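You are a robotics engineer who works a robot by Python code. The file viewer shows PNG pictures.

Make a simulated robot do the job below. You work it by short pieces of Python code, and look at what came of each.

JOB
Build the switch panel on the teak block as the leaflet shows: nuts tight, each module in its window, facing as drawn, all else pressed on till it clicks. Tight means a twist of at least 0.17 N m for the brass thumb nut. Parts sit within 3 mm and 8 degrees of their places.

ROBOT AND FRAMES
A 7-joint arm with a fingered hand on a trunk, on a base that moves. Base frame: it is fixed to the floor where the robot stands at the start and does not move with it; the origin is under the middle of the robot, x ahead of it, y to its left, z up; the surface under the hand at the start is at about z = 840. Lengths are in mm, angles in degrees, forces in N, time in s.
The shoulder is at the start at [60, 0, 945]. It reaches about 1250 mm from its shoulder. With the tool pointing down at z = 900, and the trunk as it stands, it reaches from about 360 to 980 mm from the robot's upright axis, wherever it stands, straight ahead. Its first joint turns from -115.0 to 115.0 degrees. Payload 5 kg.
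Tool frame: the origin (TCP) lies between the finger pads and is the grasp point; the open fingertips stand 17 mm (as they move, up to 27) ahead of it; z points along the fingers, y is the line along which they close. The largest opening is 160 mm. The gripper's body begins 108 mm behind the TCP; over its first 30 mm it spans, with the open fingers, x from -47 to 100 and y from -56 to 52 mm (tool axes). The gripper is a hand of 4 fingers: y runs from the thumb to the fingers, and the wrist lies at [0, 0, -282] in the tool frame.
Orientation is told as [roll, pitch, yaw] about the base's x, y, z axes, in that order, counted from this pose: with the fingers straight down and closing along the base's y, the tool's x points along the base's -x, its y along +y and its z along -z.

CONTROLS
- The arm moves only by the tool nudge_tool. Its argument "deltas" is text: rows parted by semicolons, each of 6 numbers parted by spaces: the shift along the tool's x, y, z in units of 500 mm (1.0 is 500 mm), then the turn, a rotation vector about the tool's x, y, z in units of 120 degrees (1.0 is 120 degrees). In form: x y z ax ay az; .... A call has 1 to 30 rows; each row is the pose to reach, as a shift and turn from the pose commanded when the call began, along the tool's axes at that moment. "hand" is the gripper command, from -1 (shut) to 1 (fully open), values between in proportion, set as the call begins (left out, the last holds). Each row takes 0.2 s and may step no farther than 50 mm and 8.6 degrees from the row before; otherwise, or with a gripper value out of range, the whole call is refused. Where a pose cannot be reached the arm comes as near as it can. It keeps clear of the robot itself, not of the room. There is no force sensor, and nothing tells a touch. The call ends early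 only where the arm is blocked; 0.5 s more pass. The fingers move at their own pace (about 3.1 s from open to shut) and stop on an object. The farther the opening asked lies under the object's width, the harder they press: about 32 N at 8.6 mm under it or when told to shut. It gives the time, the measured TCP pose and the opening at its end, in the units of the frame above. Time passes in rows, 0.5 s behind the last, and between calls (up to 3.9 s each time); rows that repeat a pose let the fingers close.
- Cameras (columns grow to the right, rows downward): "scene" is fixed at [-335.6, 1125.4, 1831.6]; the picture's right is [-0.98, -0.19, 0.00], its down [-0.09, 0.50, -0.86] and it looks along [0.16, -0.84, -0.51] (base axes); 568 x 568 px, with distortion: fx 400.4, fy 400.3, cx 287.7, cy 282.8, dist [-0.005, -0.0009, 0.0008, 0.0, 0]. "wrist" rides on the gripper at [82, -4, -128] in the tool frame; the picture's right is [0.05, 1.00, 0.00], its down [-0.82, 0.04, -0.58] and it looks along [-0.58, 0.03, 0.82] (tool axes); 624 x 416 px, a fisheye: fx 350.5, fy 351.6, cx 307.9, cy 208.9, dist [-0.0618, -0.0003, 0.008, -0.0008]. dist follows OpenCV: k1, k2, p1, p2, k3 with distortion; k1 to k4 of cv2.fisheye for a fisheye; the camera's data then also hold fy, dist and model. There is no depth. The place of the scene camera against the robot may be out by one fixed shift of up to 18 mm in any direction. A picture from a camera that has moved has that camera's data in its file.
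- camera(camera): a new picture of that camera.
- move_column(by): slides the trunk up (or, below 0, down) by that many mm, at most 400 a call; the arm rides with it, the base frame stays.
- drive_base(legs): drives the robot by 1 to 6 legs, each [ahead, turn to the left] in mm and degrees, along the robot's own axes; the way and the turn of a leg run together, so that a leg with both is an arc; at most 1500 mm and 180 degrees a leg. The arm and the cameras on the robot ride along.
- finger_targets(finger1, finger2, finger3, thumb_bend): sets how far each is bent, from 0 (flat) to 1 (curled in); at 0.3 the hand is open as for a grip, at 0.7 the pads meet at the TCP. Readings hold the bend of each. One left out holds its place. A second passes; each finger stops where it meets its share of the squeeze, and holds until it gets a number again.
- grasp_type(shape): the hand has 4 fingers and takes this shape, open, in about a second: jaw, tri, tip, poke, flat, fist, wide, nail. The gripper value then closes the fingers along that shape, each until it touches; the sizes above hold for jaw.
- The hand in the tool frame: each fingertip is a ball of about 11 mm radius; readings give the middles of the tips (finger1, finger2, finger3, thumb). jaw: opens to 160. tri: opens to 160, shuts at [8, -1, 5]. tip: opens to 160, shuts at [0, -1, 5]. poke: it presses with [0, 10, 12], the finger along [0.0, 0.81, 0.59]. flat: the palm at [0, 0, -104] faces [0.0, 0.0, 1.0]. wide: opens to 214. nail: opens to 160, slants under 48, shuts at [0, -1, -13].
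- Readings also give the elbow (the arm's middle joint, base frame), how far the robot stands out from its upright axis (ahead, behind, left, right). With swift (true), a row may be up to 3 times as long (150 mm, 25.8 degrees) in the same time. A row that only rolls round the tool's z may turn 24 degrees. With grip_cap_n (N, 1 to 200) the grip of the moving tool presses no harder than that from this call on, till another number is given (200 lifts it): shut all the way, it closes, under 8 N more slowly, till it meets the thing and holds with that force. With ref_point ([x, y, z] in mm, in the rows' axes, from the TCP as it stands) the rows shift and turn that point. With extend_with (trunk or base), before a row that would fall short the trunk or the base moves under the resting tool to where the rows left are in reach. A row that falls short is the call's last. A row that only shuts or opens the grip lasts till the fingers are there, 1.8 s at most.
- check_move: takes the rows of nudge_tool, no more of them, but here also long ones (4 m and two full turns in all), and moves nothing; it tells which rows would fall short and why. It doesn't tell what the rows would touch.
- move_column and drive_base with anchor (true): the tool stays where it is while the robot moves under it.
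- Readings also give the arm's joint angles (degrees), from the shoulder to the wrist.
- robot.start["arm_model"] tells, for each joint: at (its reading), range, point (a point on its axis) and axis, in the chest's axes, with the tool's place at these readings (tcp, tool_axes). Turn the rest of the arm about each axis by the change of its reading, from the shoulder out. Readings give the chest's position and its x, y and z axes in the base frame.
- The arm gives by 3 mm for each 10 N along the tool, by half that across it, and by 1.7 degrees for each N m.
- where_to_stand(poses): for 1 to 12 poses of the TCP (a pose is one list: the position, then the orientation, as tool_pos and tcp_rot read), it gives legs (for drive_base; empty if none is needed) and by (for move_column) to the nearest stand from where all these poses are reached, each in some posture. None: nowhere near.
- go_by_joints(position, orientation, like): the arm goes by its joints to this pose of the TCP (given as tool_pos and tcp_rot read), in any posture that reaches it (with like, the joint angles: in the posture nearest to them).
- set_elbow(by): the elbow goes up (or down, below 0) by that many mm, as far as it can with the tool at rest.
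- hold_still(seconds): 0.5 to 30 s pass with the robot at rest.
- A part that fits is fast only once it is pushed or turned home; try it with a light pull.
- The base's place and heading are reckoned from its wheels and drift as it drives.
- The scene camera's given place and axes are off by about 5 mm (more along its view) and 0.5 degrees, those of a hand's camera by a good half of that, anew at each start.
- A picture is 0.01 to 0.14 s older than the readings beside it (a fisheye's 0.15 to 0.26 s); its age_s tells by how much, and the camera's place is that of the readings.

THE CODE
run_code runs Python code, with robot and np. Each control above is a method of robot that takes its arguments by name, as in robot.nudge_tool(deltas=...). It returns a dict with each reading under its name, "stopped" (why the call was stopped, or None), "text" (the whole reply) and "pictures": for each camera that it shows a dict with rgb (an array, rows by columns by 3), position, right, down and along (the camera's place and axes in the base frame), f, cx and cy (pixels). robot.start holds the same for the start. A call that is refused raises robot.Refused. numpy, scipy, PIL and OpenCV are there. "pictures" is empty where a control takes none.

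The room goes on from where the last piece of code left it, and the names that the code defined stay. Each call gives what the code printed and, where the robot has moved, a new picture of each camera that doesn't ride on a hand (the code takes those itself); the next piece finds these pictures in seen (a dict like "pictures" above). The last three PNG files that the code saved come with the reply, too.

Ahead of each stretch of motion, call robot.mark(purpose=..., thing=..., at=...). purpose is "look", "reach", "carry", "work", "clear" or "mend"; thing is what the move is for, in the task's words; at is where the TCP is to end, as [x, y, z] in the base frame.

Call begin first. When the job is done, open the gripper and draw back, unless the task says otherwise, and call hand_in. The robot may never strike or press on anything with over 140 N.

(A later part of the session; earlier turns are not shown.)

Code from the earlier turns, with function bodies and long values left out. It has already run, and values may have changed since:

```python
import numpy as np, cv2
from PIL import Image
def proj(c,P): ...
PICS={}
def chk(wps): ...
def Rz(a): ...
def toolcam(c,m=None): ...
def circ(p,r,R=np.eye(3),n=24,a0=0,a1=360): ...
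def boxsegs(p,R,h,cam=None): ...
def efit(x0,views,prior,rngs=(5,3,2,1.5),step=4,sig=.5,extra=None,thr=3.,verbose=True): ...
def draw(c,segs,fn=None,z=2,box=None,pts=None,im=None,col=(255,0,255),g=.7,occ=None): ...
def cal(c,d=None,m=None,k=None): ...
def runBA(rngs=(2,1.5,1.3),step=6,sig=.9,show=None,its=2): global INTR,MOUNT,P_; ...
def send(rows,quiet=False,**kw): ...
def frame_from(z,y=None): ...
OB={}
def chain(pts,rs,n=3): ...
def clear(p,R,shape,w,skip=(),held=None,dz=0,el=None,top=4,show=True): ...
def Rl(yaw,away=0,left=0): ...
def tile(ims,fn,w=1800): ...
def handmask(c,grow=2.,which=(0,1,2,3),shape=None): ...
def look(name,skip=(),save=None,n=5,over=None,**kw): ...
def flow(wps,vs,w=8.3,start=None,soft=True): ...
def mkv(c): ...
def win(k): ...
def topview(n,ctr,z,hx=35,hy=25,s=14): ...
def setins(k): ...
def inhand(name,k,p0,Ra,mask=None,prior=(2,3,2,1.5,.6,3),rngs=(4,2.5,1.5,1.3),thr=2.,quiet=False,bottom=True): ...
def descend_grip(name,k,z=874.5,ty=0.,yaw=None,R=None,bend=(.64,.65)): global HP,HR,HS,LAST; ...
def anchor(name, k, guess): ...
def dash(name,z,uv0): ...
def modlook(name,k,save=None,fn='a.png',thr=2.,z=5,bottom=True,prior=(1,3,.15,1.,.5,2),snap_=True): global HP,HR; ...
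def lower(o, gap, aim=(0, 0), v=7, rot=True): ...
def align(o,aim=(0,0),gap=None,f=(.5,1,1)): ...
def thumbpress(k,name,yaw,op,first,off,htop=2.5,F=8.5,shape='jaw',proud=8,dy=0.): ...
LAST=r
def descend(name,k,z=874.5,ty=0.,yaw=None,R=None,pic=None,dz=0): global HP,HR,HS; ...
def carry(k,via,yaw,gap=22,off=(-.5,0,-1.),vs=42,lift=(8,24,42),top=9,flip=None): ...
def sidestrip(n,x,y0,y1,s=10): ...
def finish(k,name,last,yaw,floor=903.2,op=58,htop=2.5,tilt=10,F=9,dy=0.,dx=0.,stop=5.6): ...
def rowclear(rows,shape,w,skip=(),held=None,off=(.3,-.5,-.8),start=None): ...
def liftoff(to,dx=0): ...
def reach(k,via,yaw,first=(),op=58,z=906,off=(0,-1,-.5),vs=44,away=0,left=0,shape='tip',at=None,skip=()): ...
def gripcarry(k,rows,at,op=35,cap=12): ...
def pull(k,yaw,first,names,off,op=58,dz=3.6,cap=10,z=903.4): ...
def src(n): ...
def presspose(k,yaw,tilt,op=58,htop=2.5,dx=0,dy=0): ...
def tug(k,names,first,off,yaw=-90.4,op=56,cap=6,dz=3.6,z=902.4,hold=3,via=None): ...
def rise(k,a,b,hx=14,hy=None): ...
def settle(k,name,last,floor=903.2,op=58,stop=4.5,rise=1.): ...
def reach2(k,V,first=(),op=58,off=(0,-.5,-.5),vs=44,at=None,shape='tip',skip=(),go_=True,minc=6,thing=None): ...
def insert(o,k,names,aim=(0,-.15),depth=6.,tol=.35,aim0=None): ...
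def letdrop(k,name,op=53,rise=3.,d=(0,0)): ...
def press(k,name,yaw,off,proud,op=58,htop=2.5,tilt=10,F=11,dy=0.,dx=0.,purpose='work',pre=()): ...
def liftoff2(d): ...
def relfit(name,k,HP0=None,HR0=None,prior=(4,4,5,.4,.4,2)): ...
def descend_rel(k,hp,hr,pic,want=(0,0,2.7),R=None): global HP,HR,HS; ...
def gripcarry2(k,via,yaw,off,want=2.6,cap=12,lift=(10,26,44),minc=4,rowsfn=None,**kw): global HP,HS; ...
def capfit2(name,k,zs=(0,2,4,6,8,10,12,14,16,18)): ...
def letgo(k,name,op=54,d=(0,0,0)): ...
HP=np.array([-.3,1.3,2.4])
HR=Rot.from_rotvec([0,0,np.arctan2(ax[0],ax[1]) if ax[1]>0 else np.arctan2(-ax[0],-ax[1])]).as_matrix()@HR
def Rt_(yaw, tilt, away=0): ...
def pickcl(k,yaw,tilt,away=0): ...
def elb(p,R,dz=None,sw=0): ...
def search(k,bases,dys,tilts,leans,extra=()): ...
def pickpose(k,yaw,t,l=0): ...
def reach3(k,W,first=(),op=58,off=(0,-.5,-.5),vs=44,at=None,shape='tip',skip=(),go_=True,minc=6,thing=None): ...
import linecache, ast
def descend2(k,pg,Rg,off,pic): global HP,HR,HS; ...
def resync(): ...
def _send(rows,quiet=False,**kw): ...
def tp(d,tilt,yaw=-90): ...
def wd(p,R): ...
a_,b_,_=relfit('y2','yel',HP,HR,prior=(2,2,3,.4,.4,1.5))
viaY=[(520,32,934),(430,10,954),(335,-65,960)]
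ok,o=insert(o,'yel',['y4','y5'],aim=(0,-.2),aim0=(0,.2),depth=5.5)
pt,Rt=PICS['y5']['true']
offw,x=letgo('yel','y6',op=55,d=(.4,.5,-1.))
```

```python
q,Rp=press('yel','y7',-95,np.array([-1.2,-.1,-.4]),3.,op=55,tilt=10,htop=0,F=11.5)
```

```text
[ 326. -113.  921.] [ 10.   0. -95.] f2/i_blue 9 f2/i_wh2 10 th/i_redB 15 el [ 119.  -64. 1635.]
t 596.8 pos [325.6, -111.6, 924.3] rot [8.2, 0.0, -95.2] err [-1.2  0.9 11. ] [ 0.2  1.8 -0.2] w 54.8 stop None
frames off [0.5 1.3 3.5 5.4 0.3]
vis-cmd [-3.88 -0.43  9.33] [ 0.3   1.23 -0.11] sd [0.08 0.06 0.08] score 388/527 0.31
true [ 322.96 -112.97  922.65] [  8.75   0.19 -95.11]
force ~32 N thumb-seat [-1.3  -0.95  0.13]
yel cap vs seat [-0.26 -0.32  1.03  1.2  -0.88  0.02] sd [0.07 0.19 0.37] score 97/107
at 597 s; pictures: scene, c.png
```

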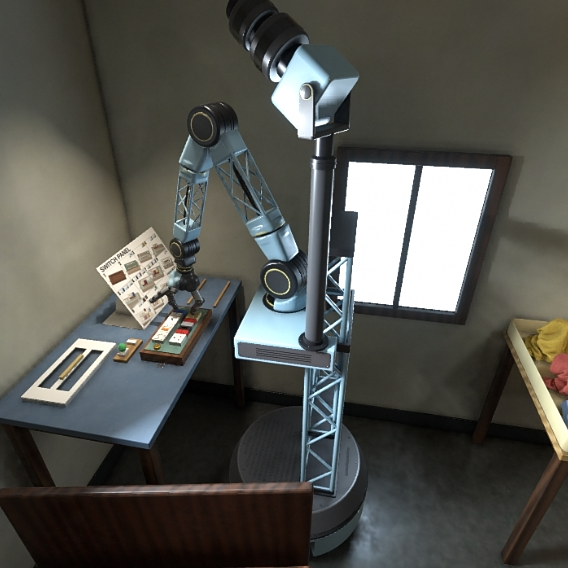

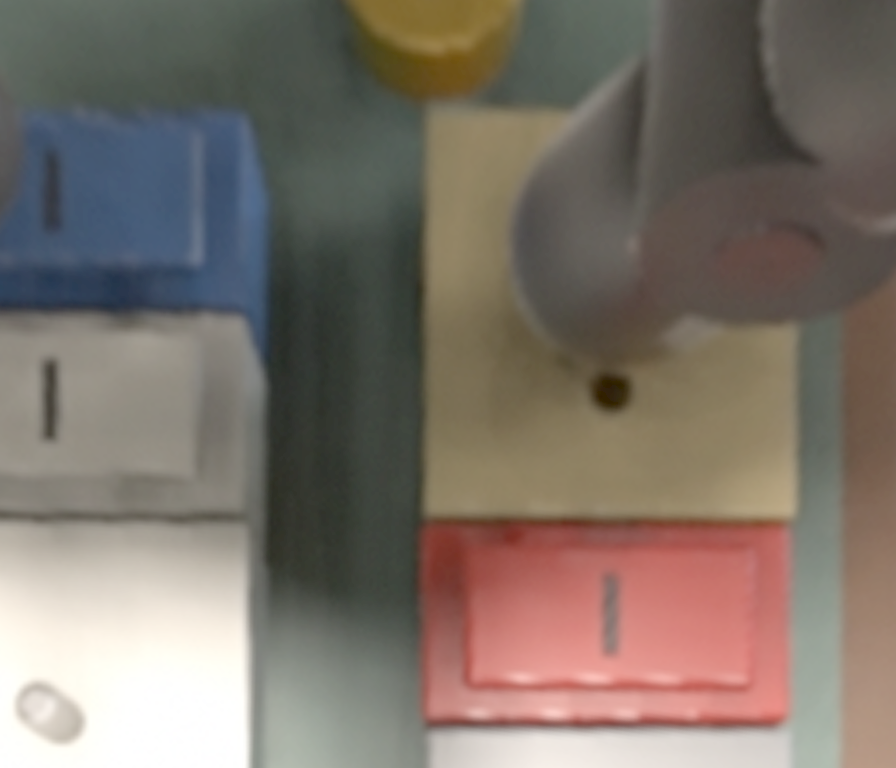

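```python
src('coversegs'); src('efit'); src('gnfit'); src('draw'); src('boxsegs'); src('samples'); print(P_['cov'],P_['blk'],P_['hold']); print({k:(np.round(OB[k][0],1),np.round(OB[k][2],1)) for k in('cover','bar','lamp','fuse','holder')})
L=[]
for n,cc in PICS.items():
    if 'true' not in cc or cc['rgb'].shape[1]!=624: continue
    c=cal(cc); uv=proj(c,np.array([[607,160,865],[607,222,865],[607,285,865]])); m=handmask(cc)
    v=[(0<u<624 and 0<w<416 and not m[int(w),int(u)]) for u,w in uv]
    if sum(v)>=2: L.append(n); print(n,np.round(c['position']),v)
```

```text
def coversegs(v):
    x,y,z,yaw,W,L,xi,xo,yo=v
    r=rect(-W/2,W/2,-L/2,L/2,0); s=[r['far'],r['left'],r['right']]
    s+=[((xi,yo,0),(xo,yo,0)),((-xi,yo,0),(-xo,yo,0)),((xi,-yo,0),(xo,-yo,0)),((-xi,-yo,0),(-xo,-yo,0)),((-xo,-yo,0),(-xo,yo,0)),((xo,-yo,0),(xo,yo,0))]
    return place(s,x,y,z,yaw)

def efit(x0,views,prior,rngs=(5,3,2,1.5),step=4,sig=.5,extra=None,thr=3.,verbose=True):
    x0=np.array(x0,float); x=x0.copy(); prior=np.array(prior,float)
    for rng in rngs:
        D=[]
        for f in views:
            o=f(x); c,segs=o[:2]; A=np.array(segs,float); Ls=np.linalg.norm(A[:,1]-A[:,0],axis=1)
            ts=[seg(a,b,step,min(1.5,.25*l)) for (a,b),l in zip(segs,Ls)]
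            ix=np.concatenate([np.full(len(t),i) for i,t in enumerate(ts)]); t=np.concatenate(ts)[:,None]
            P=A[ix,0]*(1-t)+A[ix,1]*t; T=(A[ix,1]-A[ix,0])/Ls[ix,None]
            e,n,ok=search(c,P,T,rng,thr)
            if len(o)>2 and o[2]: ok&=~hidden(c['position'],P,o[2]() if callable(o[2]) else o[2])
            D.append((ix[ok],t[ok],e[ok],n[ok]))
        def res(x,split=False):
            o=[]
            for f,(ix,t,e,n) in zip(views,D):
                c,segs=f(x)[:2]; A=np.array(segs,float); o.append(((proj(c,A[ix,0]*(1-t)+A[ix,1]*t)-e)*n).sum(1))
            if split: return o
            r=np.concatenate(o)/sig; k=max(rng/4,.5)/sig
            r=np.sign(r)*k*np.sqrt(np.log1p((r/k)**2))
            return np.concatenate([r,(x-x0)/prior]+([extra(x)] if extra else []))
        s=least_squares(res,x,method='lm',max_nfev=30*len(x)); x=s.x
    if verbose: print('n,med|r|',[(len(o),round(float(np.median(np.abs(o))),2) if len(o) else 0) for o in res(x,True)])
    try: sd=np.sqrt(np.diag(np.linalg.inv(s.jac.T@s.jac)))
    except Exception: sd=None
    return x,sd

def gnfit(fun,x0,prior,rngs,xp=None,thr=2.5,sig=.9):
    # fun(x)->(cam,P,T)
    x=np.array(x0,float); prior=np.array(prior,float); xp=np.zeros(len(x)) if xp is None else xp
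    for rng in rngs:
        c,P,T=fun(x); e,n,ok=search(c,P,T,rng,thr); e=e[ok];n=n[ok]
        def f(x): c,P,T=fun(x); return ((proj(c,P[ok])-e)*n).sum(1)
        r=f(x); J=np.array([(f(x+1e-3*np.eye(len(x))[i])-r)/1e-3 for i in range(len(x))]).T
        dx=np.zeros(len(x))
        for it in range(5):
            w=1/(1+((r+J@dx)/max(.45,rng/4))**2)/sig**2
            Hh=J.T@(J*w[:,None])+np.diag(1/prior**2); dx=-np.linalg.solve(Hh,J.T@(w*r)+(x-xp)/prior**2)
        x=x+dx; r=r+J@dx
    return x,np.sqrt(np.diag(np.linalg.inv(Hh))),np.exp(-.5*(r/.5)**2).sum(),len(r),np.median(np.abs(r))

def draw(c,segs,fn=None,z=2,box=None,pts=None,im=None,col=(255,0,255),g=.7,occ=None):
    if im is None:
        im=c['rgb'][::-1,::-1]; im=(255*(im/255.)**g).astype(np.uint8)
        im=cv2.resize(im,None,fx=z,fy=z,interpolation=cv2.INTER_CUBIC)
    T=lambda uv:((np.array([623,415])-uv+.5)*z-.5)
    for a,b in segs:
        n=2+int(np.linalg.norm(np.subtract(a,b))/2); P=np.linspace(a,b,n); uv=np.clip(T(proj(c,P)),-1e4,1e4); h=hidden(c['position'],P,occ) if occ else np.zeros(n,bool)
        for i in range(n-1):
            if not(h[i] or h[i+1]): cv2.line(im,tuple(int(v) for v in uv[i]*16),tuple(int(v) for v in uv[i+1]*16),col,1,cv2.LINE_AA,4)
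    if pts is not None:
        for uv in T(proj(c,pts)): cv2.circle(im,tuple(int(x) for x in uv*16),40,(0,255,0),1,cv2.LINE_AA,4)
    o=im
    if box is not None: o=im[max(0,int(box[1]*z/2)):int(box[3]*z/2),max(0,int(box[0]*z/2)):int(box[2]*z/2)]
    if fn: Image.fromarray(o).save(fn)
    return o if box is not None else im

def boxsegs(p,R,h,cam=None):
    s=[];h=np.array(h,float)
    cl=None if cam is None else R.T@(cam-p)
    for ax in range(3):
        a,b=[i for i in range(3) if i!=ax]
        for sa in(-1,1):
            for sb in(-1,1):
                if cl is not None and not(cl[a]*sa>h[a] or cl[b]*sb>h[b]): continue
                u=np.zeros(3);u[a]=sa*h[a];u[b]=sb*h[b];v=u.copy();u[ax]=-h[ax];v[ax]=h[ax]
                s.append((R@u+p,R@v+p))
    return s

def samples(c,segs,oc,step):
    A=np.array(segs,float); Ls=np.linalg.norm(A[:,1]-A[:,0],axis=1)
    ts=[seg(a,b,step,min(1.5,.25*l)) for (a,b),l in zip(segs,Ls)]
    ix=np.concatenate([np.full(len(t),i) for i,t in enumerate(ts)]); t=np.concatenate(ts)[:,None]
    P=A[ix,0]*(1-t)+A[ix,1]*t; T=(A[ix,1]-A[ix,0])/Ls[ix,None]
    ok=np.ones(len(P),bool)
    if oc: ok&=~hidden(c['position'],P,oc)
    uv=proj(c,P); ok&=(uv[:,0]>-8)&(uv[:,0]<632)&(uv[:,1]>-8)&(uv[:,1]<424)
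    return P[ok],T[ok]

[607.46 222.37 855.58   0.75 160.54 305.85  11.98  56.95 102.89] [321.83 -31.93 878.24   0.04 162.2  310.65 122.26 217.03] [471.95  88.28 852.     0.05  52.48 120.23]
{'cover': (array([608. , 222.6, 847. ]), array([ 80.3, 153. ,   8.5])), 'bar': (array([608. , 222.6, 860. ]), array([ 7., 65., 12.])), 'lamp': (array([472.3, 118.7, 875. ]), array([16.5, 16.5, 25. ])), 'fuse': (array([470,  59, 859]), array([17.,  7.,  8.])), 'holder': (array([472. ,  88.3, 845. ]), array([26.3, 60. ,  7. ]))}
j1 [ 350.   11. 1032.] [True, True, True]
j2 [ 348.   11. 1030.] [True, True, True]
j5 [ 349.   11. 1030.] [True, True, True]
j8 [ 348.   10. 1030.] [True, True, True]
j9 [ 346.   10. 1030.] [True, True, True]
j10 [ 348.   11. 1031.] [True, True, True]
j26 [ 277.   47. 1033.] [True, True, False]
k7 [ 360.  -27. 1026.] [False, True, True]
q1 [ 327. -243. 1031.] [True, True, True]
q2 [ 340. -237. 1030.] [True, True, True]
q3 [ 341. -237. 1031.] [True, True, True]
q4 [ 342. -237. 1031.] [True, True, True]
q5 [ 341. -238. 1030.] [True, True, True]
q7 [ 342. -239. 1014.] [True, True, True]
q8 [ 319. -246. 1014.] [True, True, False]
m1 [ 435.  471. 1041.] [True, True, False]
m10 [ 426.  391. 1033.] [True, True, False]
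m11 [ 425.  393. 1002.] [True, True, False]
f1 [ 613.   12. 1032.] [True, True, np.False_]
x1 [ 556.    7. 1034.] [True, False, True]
at 597 s; pictures: none, as the robot has not moved
```

```python
def barsegs(v,cam):
    cv_=P_['cov']; R=Rz(cv_[3]); dx,dy,w,L,h,h0=v
    return boxsegs(cv_[:3]+R@[dx,dy,(h+h0)/2],R,[w/2,L/2,(h-h0)/2],cam)
def zoom(n,P,segs,half=70,z=6,g=.6):
    c=cal(PICS[n]); uv=(np.array([623,415])-proj(c,np.array(P,float))[0])*2
    i=draw(c,segs,None,z=z,box=(max(0,uv[0]-half*1.3),max(0,uv[1]-half),uv[0]+half*1.3,uv[1]+half),g=g).copy(); cv2.putText(i,n,(5,20),0,.7,(0,255,255),2); return i
BAR=np.array([0,0,10,125,11,0.])
ims=[zoom(n,P,[],half=100,z=5) for n,P in(('x1',(607,180,862)),('x2',(607,170,862)),('y1',(607,170,862)),('f1',(607,175,862)),('u1',(607,175,862)),('d1',(607,250,862)),('d2',(607,250,862)),('m10',(607,230,862)),('m11',(607,230,862)))]
tile(ims,'a.png',w=2000)
```

```text
at 597 s; pictures: a.png
```

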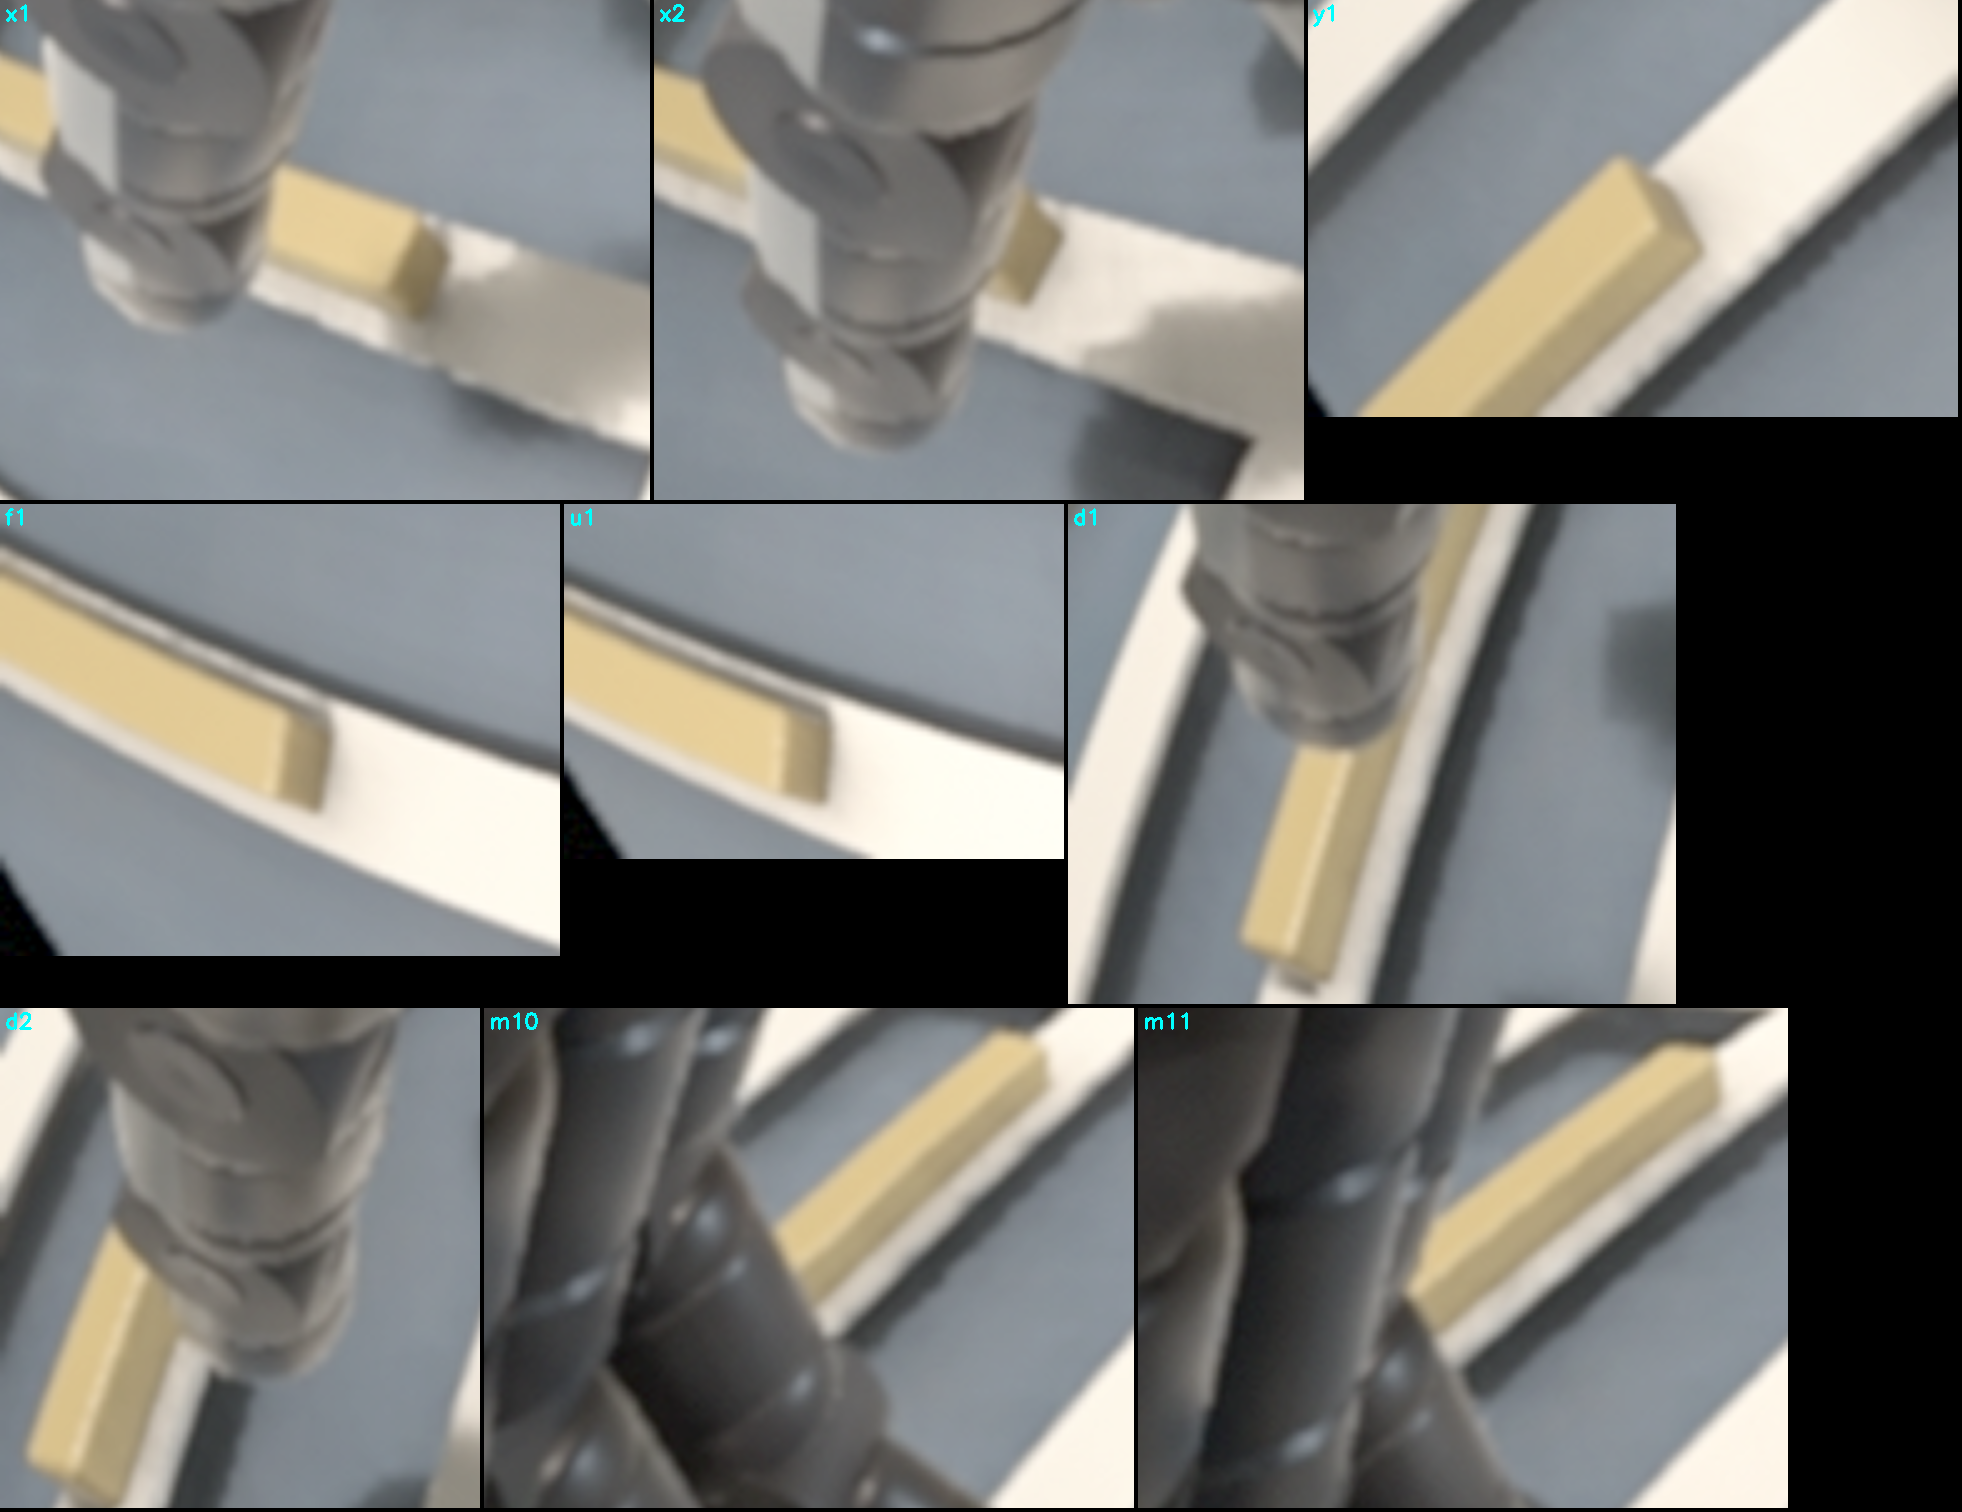

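```python
NV=['x1','x2','y1','y2','f1','f2','u1','d1','d2','m10','m11']
def mkb(n):
    cc=PICS[n]; cc['mask']=handmask(cc); c=cal(cc); cam=c['position']
    return lambda x:(c,barsegs(x,cam))
# keep the set of visible edges fixed
def mkb(n,x0):
    cc=PICS[n]; cc['mask']=handmask(cc); c=cal(cc); cam=c['position']; A=np.array(barsegs(x0,None)); V=np.array(barsegs(x0,cam))
    ix=[i for i,s in enumerate(A) if any(np.allclose(s,v) for v in V)]
    return lambda x:(c,[barsegs(x,None)[i] for i in ix])
best=[]
for x0 in([0,0,12,130,13,0.],[0,0,12,135,15,3.]):
    x,sd=efit(x0,[mkb(n,x0) for n in NV],[2,4,3,8,5,4],rngs=(5,3,2,1.5,1.3),step=3); print(x,sd)
BAR=x
ims=[zoom(n,P,barsegs(BAR,cal(PICS[n])['position']),half=80,z=6) for n,P in(('x1',(607,170,862)),('y1',(607,170,862)),('f1',(607,175,862)),('d1',(607,270,862)),('d2',(607,270,862)),('m11',(607,190,862)))]
tile(ims,'a.png',w=2000)
```

```text
n,med|r| [(62, 0.54), (45, 0.48), (38, 0.22), (35, 0.4), (50, 0.22), (26, 0.45), (55, 0.43), (60, 0.08), (31, 0.25), (47, 0.06), (53, 0.13)]
[ -0.16   0.77  15.22 121.7   11.2   -3.45] [0.04 0.07 0.07 0.15 0.07 0.08]
n,med|r| [(57, 0.23), (48, 0.21), (51, 0.11), (48, 0.49), (48, 0.26), (21, 0.16), (59, 0.34), (43, 0.14), (36, 0.32), (70, 0.1), (79, 0.21)]
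[  1.52   1.31  12.02 131.91  11.01   1.18] [0.03 0.1  0.05 0.21 0.05 0.07]
at 597 s; pictures: a.png
```

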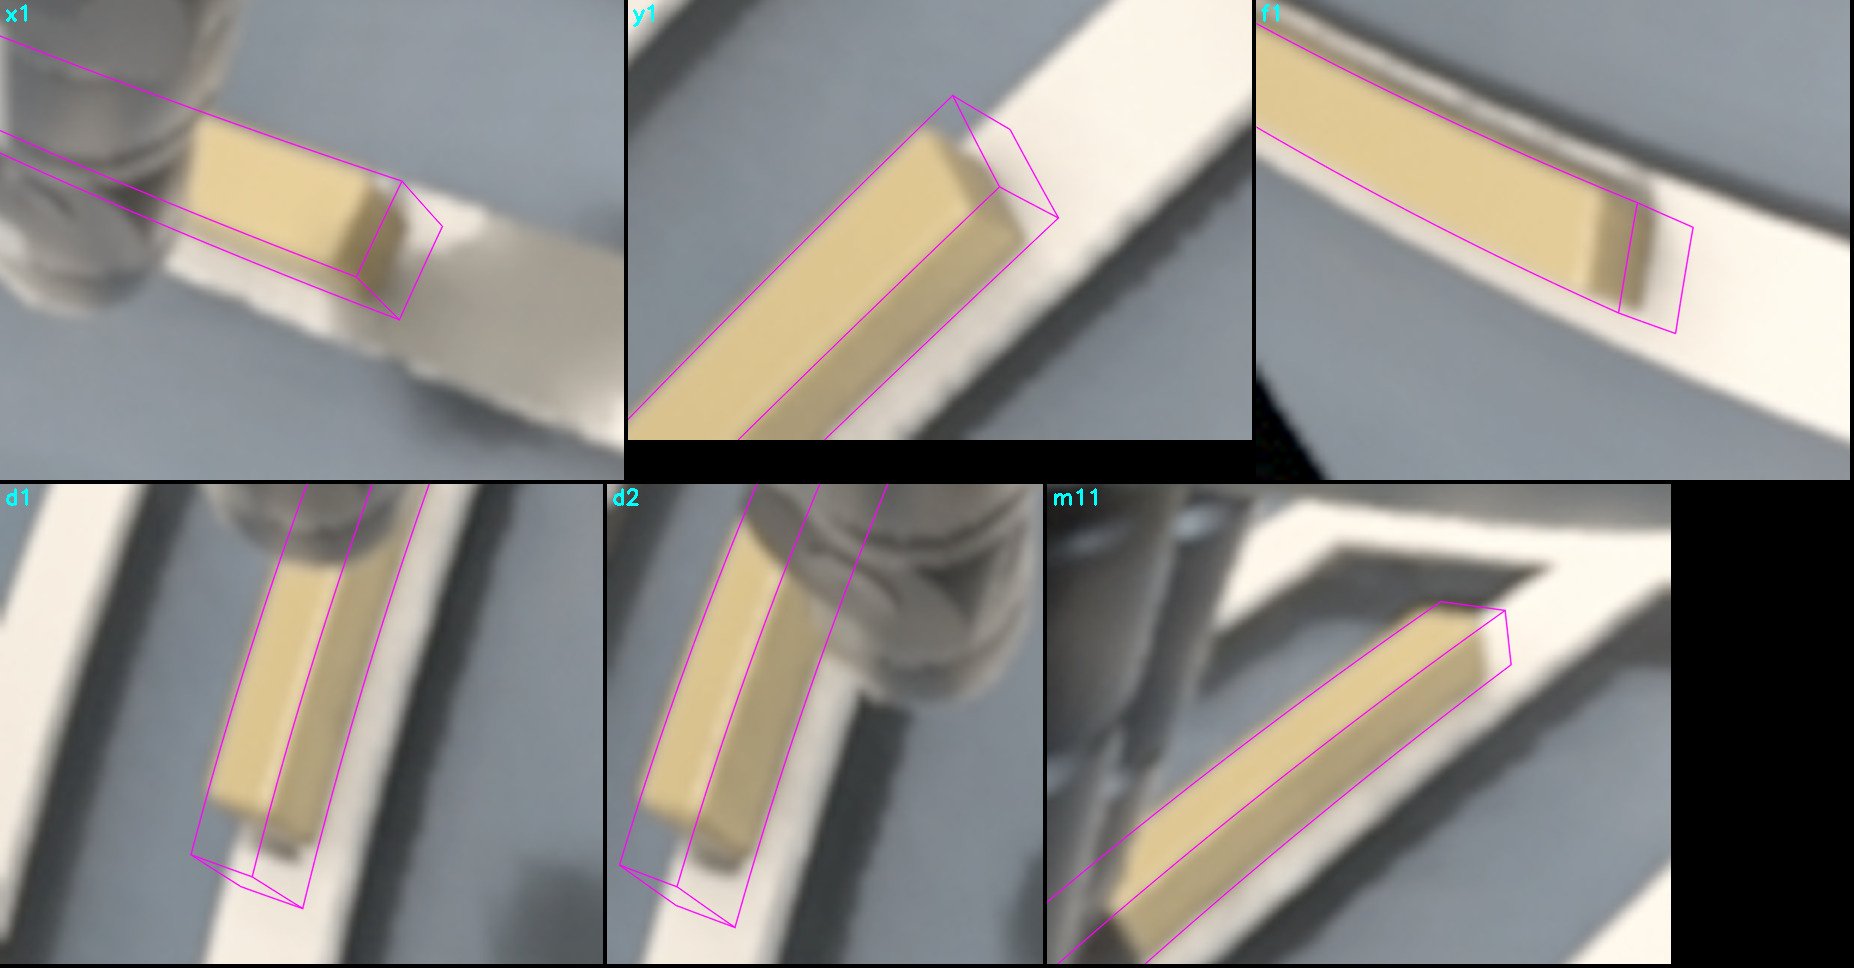

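```python
x0=[0,0,12,120,10.5,0.]; x,sd=efit(x0,[mkb(n,x0) for n in NV],[2,4,3,8,5,1],rngs=(2.5,2,1.5,1.3),step=3); print(x,sd); BAR=x
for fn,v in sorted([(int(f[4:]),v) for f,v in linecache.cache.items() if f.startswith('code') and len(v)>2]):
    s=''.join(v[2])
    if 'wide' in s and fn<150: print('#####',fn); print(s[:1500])
for n in('g1','g2','g3','g4','g5','g6','g7'): cc=PICS[n]; print(n,cc['tool_pos'],cc['tcp_rot'],cc['gripper_width'],cc['fingertips'])
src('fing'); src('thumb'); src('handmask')
```

```text
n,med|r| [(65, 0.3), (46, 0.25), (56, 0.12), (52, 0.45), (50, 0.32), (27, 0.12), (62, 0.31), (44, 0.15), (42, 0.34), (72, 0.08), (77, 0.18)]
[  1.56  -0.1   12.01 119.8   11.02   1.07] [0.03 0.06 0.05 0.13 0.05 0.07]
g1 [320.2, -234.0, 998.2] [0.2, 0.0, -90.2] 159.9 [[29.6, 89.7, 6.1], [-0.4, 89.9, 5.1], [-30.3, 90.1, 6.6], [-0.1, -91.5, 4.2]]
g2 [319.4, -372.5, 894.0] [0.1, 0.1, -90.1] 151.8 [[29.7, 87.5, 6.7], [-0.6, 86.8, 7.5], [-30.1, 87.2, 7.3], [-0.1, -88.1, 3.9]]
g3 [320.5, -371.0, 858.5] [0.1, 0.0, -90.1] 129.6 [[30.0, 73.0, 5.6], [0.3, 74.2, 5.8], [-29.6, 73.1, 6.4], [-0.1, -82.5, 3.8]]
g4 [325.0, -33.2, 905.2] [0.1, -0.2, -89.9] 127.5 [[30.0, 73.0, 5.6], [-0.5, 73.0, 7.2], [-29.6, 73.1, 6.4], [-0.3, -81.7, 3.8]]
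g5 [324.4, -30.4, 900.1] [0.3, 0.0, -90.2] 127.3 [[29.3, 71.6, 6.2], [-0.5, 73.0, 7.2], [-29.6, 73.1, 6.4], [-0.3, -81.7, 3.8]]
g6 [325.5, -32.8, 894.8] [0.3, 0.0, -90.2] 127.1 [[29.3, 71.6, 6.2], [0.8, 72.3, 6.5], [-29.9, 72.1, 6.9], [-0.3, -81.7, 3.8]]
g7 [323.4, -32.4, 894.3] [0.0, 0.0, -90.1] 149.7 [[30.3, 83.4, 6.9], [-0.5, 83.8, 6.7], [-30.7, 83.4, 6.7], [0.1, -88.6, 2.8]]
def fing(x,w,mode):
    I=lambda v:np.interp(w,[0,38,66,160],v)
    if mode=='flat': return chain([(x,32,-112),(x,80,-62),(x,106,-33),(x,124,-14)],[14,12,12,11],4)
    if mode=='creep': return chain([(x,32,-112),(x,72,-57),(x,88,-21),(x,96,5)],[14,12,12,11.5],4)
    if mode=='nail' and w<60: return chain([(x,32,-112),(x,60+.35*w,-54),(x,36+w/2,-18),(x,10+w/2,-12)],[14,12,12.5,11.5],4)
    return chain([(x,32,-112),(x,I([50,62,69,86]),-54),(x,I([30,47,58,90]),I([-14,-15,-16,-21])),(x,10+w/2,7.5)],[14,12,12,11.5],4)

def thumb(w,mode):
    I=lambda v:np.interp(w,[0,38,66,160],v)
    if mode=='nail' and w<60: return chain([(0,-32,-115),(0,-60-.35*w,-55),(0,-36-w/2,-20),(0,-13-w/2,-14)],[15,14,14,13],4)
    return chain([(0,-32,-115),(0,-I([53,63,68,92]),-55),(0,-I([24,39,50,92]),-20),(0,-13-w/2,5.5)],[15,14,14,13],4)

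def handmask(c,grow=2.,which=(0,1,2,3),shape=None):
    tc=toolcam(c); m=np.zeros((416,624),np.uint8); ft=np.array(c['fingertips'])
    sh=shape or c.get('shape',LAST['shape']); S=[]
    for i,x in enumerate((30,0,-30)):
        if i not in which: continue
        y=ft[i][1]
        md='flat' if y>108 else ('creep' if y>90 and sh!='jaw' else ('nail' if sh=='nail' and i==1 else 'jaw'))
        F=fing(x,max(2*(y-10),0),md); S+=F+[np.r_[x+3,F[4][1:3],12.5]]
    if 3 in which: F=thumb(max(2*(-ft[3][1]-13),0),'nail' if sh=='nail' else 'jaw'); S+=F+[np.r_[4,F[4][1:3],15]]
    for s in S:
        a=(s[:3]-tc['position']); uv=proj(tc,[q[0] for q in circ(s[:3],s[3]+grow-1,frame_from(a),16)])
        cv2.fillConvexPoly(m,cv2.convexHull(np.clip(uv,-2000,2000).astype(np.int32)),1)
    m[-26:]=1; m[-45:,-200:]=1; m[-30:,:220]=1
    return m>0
at 597 s; pictures: none, as the robot has not moved
```

```python
robot.mark(purpose='reach',thing='white cover plate',at=[608,222,858])
first=liftoff2([.2,1])
rows=first+flow([(np.array([335,-50,965.]),Rt_(-92,4)),(np.array([345,20,975.]),Rl(-90))],44,start=first[-1]); rowclear(rows[3:],'tip',55,start=first[-1]); chk(rows)
r=send(rows); r=robot.grasp_type(shape='wide'); LAST=r; print(r['text'])
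handmask_old=handmask
def handmask(c,grow=2.,which=(0,1,2,3),shape=None):
    sh=shape or c.get('shape',LAST['shape'])
    if sh!='wide': return handmask_old(c,grow,which,shape)
    tc=toolcam(c); m=np.zeros((416,624),np.uint8); ft=np.array(c['fingertips']); S=[]
    for i in range(4):
        t=ft[i]; b=np.array([t[0],np.sign(t[1])*32,-112]); mid=(t+b)/2+[0,np.sign(t[1])*22,-8]; S+=chain([tuple(b),tuple(mid),tuple(t)],[15,15,13],6)
    for s in S:
        s=np.array(s); a=(s[:3]-tc['position']); uv=proj(tc,[q[0] for q in circ(s[:3],s[3]+grow,frame_from(a),16)])
        cv2.fillConvexPoly(m,cv2.convexHull(np.clip(uv,-2000,2000).astype(np.int32)),1)
    m[-26:]=1; m[-45:,-200:]=1; m[-30:,:220]=1
    return m>0
c=look('z1',save='a.png')
Image.fromarray(topview('z1',np.array([321.6,-32,0]),897.45,hx=85,hy=125,s=6)).save('b.png')
```

```text
rows 5 least clearance 17.1 ('th', 'i_redB') at [330. -95. 941.]
every row is in reach
fingertips at the last pose, as now bent (base frame): [[470.0, 50.0, 990.0], [383.0, 20.0, 969.0], [470.0, -10.0, 990.0], [307.0, 20.0, 972.0]]
t 598.8 pos [344.8, 19.3, 976.2] rot [0.3, -0.1, -89.9] err [-0.2 -0.7  1.2] [-0.1 -0.3  0.1] w 55.3 stop None
clock: 599.7
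tool_pos: [344.8, 19.4, 976.1]
tcp_rot: [0.3, 0.0, -89.9]
gripper_width: 172.7
shape: wide
bend: [0.07, 0.1, 0.06, 0.34]
fingertips: [[29.7, 119.2, -11.3], [-0.3, 116.0, -9.6], [-30.1, 120.4, -12.8], [0.1, -115.9, -11.8]]
joint angles: [-5.2, 19.8, -2.8, 133.5, 1.9, 26.4, 0.6]
elbow: [95.9, 16.3, 1646.4]
trunk travel left (down, up): [-550.0, 440.0]
robot x, y, heading: [-176.1, -0.4, -0.2]
stands out: [652.0, 310.0, 350.0, 350.0]
chest position: [-171.9, 1.3, 1194.4]
chest axes: [[1.0, -0.0031, -0.0001], [0.0031, 1.0, -0.0001], [0.0001, 0.0001, 1.0]]
frames off [0.3 4.2 0.9 5.4 0.5]
vis-cmd [-0.48 -0.34  0.45] [-0.06 -0.35  0.01] sd [0.09 0.08 0.09] score 1055/1357 0.24
true [344.52  19.66 975.45] [  0.35  -0.06 -89.99]
at 600 s; pictures: scene, a.png, b.png
```

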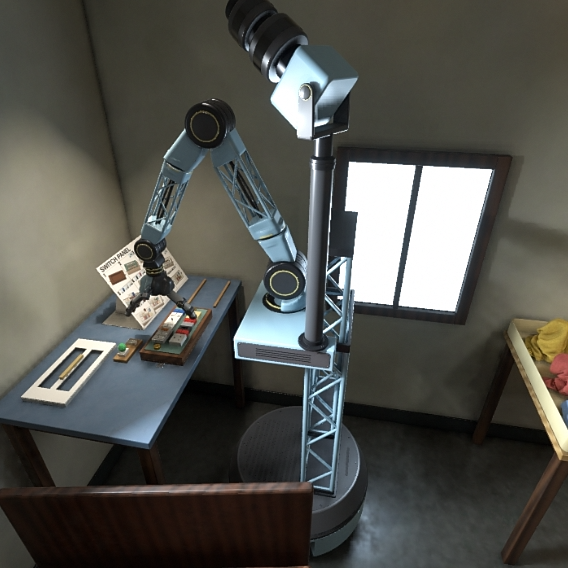

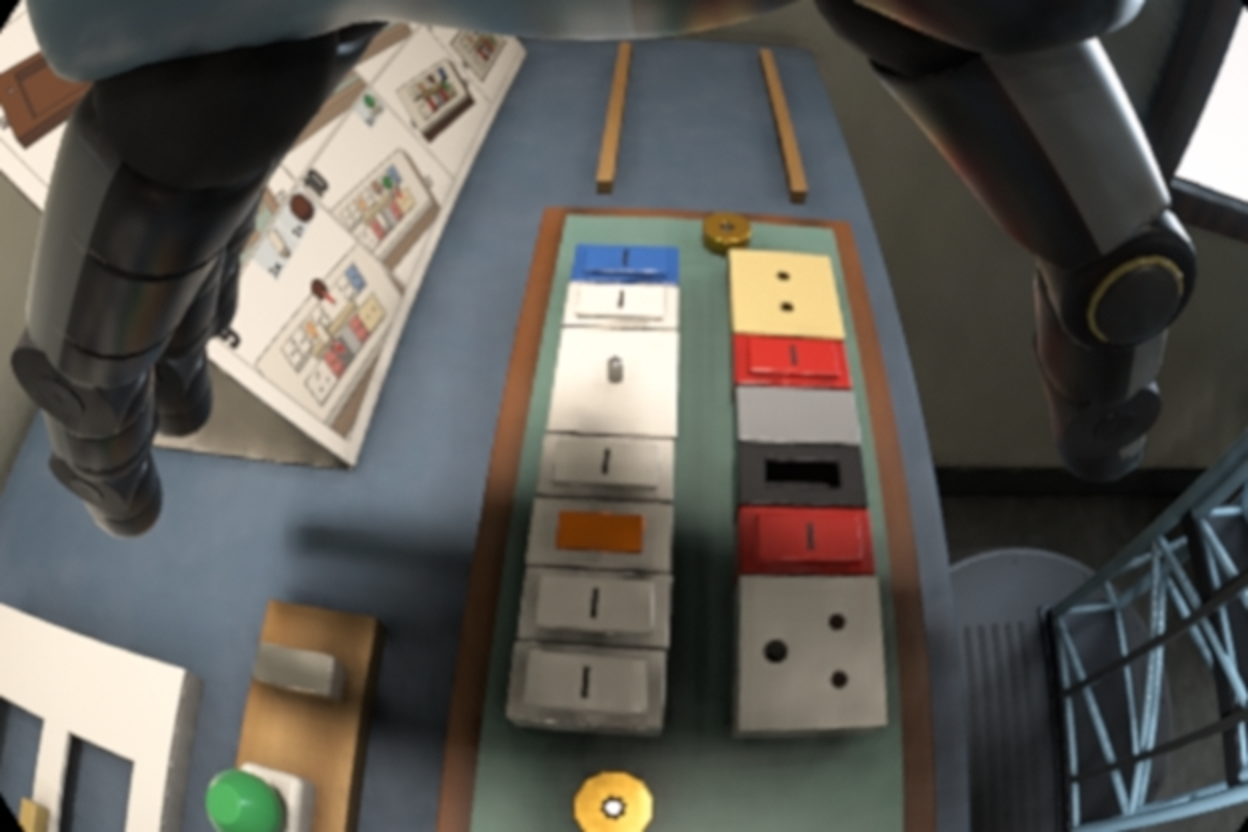

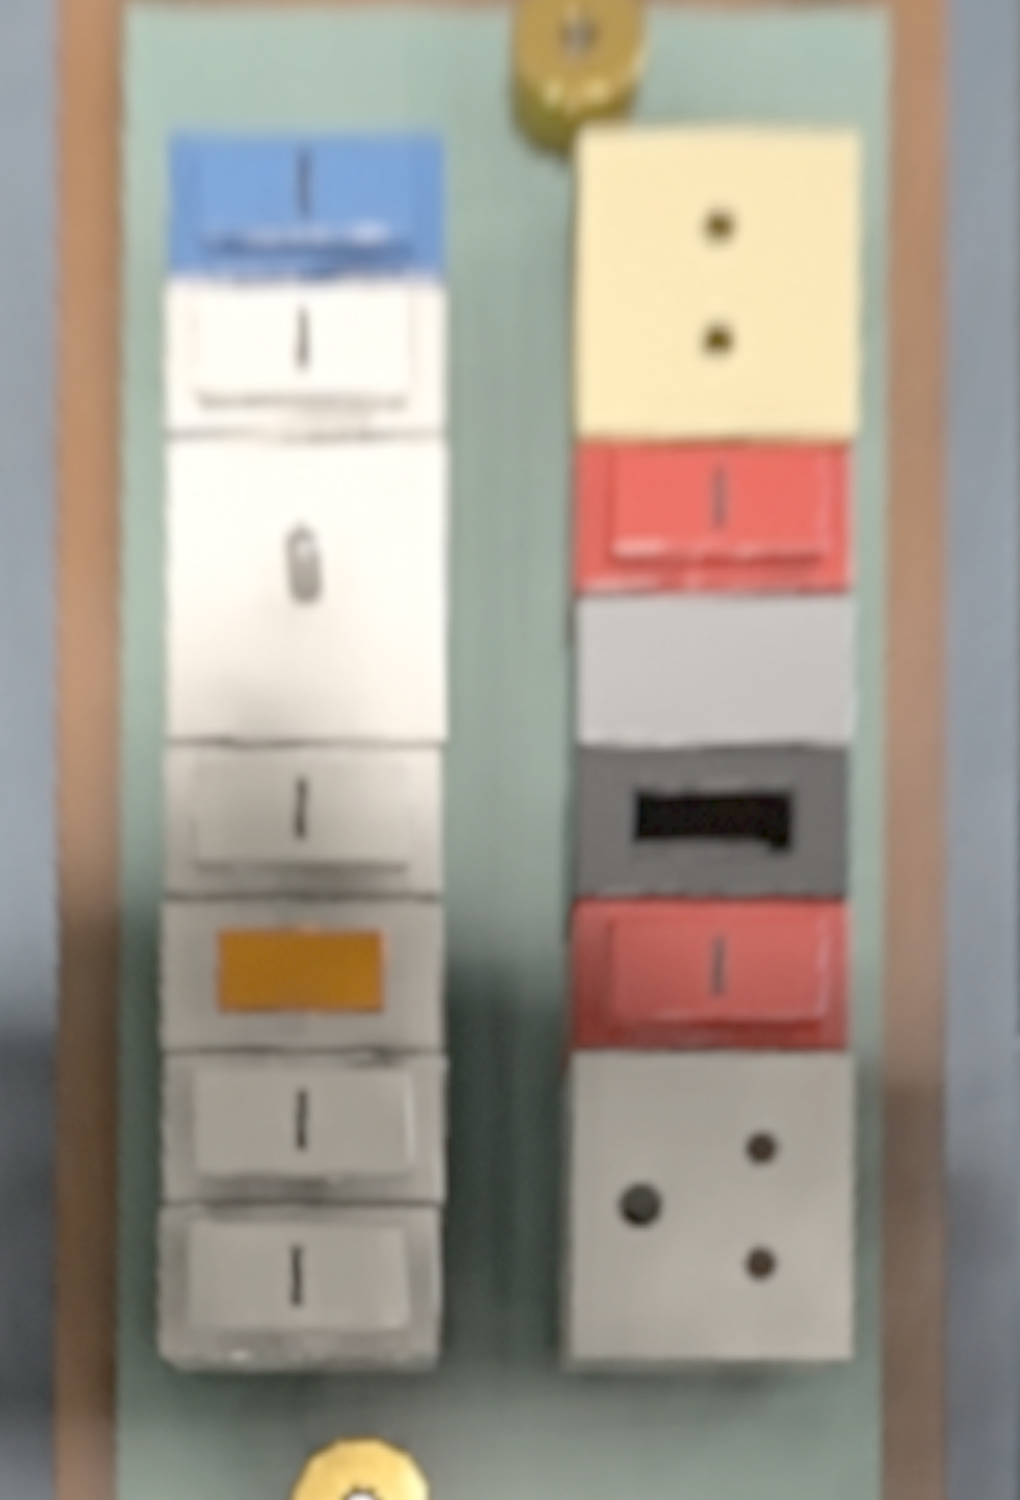

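```python
HW=lambda w:float(np.clip(w/107-1,-1,1))
Rc=Rl(-90+P_['cov'][3])
rows=flow([(np.array([470,150,965.]),Rc),(np.array([585,215,930.]),Rc),(np.array([608.3,223,897.]),Rc)],[44,44,30]); chk(rows)
r=send(rows,hand=HW(188)); print(r['fingertips'])
c=look('z2',save='a.png',over='b.png')
```

```text
every row is in reach
fingertips at the last pose, as now bent (base frame): [[726.0, 255.0, 909.0], [726.0, 225.0, 908.0], [727.0, 195.0, 908.0], [490.0, 222.0, 911.0]]
t 602.5 pos [608.5, 222.4, 895.7] rot [-0.1, -0.3, -89.4] err [ 0.2 -0.6 -1.3] [-0.3  0.1 -0.1] w 189.7 stop None
[[29.9, 103.6, -2.3], [-0.8, 105.2, -0.9], [-30.6, 105.2, -2.5], [0.1, -107.1, -4.9]]
frames off [0.7 0.6 0.3 2.9 2.2]
vis-cmd [0.23 0.23 1.86] [-0.06  0.04 -0.12] sd [0.07 0.17 0.12] score 451/542 0.19
true [608.53 223.23 898.86] [ -0.04  -0.06 -89.38]
at 603 s; pictures: scene, a.png, b.png
```

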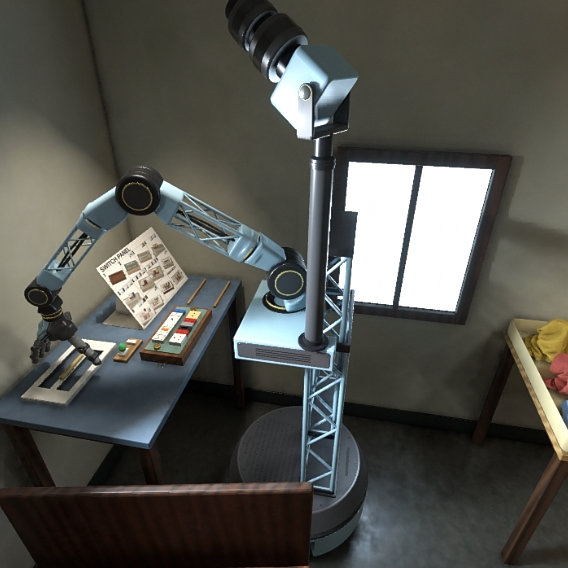

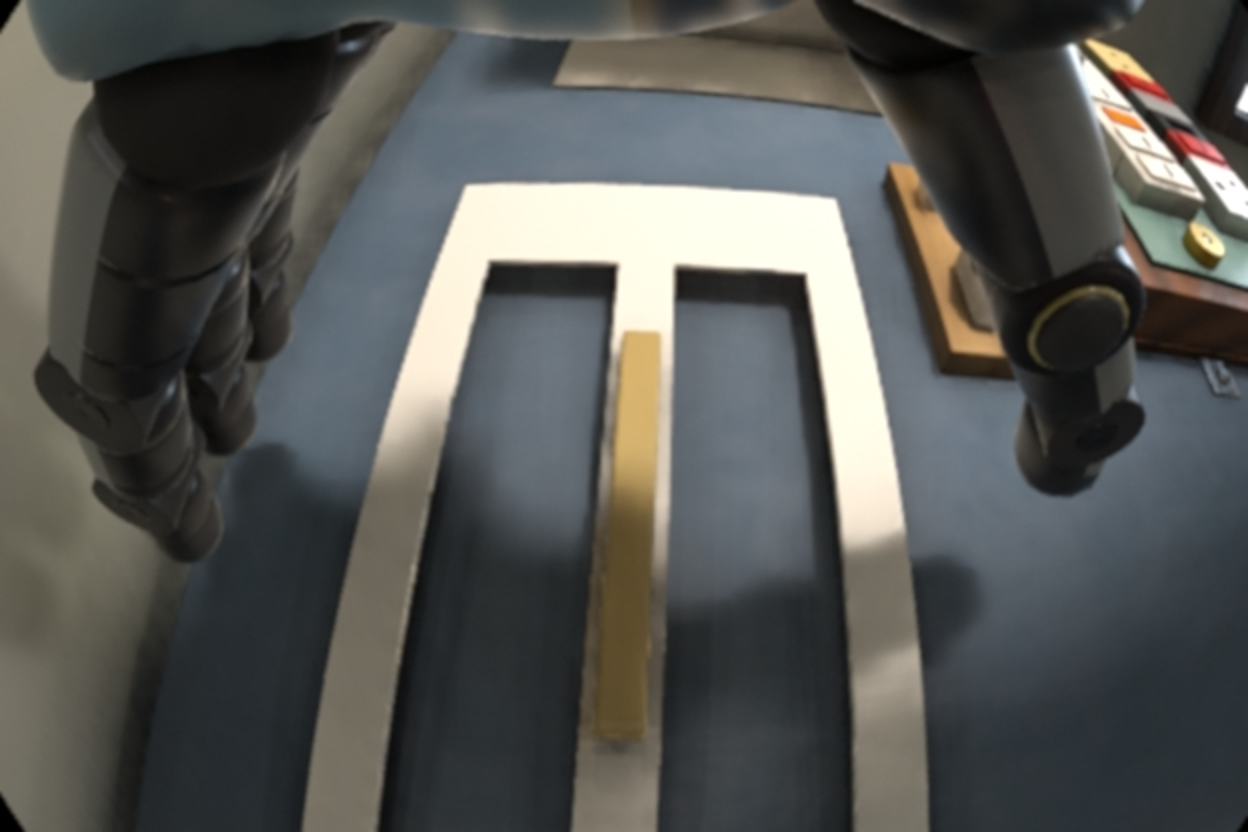

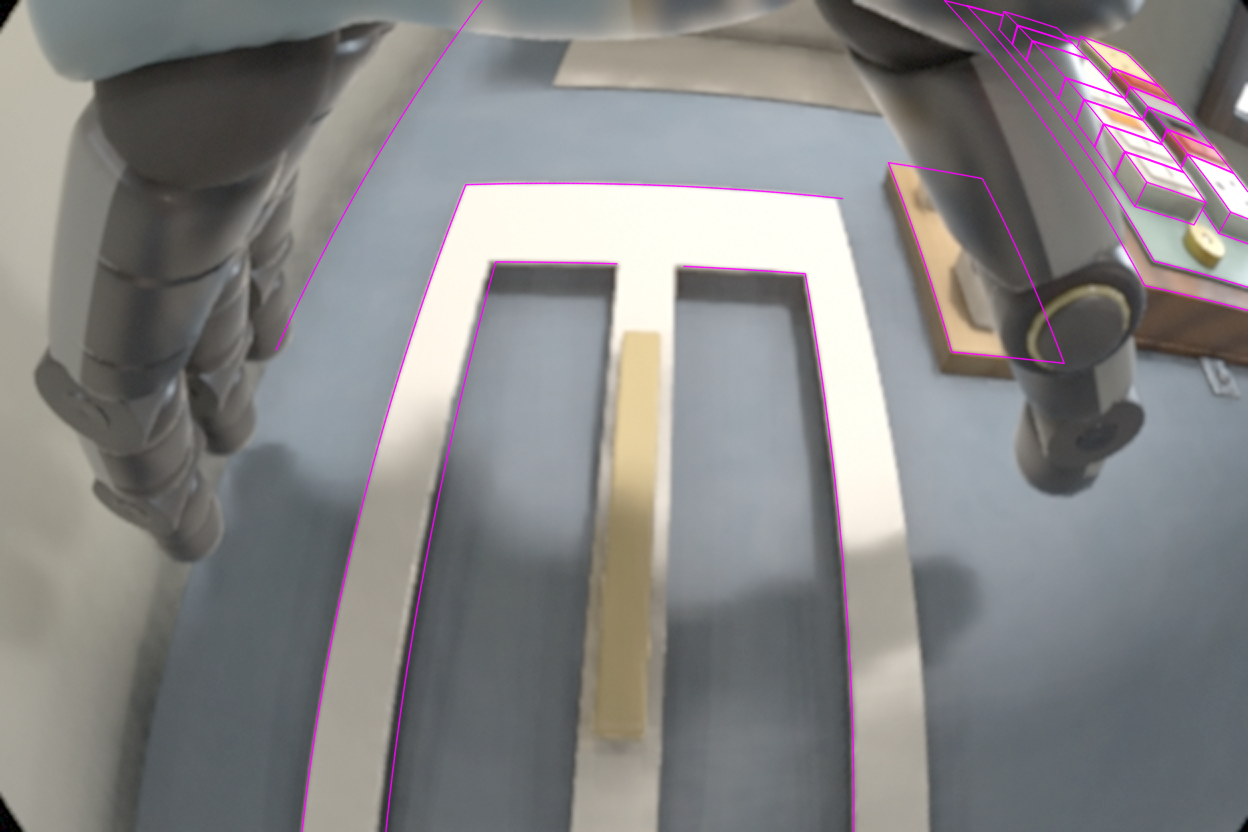

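```python
def covedges(g):
    # each entry: top edge a,b ; outward wall normal ; wall depth
    W,L,xi,xo,yo,t,hs,bw,bL,bh=g; E=[]
    for s in(-1,1):
        E+=[((s*W/2,-L/2,0),(s*W/2,L/2,0),(s,0,0),hs),((-W/2,s*L/2,0),(W/2,s*L/2,0),(0,s,0),hs),((s*xo,-yo,0),(s*xo,yo,0),(-s,0,0),t)]
        for u in(-1,1): E+=[((s*xi,u*(bL/2+8),0),(s*xi,u*yo,0),(s,0,0),t),((s*xi,u*yo,0),(s*xo,u*yo,0),(0,-u,0),t)]
        E+=[((s*bw/2,-bL/2,bh),(s*bw/2,bL/2,bh),(s,0,0),None),((-bw/2,s*bL/2,bh),(bw/2,s*bL/2,bh),(0,s,0),None)]
    return E
def covsel(g,camL):
    S=[]
    for i,(a,b,n,d) in enumerate(covedges(g)):
        a=np.array(a,float); vis=(camL-a)@np.array(n,float)
        if vis<0: S.append((i,0))
        elif d is None:
            if abs(n[0])>0 and vis<3: S.append((i,0))
            else: S.append((i,0))
        else: S.append((i,1)); 
    return S
def covsegs(p,R,g,S):
    E=covedges(g); return [(p+R@(np.array(E[i][0],float)-[0,0,k*(E[i][3] or 0)]),p+R@(np.array(E[i][1],float)-[0,0,k*(E[i][3] or 0)])) for i,k in S]
G0=np.array([159,305.9,10.6,57.3,102.9,3,17,12,119.8,11.]); X0=np.r_[608.3,222.3,855.6,.75,G0]
NV=['z2','x1','x2','y1','y2','f1','f2','u1','d1','d2','m10','m11']; views=[]
for j,n in enumerate(NV):
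    cc=PICS[n]; cc['mask']=handmask(cc); d0=cc['d'].copy(); S=covsel(G0,Rz(.75).T@(cal(cc)['position']-X0[:3]))
    def f(x,cc=cc,d0=d0,S=S,j=j): return cal(cc,d0+np.r_[x[14+3*j:17+3*j],0,0,0]),covsegs(x[:3],Rz(x[3]),x[4:14],S)
    views.append(f)
xx,sd=efit(np.r_[X0,np.zeros(3*len(NV))],views,np.r_[2,2,1,1,3,3,2,2,2,2,2,1,1,1,[.7]*(3*len(NV))],rngs=(2.5,1.8,1.3),step=4)
print(xx[:14]); print(sd[:14]); print(xx[14:].reshape(-1,3).T)
CG=xx[4:14].copy(); CP=xx[:4].copy()
c,s=views[0](xx); draw(c,s,'a.png',z=3,g=1.)
c,s=views[3](xx); draw(c,s,'b.png',z=3,g=1.,box=(0,380,700,832))
```

```text
n,med|r| [(323, 0.21), (229, 0.19), (185, 0.18), (183, 0.11), (151, 0.14), (162, 0.15), (120, 0.14), (140, 0.08), (170, 0.19), (138, 0.23), (255, 0.22), (168, 0.23)]
[608.81 222.01 856.09   0.74 156.44 305.16  10.01  58.37 103.39   2.35  16.79  11.89 120.37  11.01]
[0.23 0.21 0.27 0.01 0.19 0.34 0.03 0.07 0.13 0.08 0.11 0.06 0.22 0.06]
[[ 0.03  0.08  0.05  0.31  0.12 -0.23 -0.41 -0.62  0.34  0.27 -0.1   0.11]
 [-1.65  0.19  0.11 -0.3  -0.3   0.04  0.13 -0.1  -0.13 -0.15  0.76  1.45]
 [-0.62 -0.04  0.28  0.02 -0.02 -0.7   0.11  0.28 -0.    0.09  0.34  0.04]]
at 603 s; pictures: a.png, b.png
```

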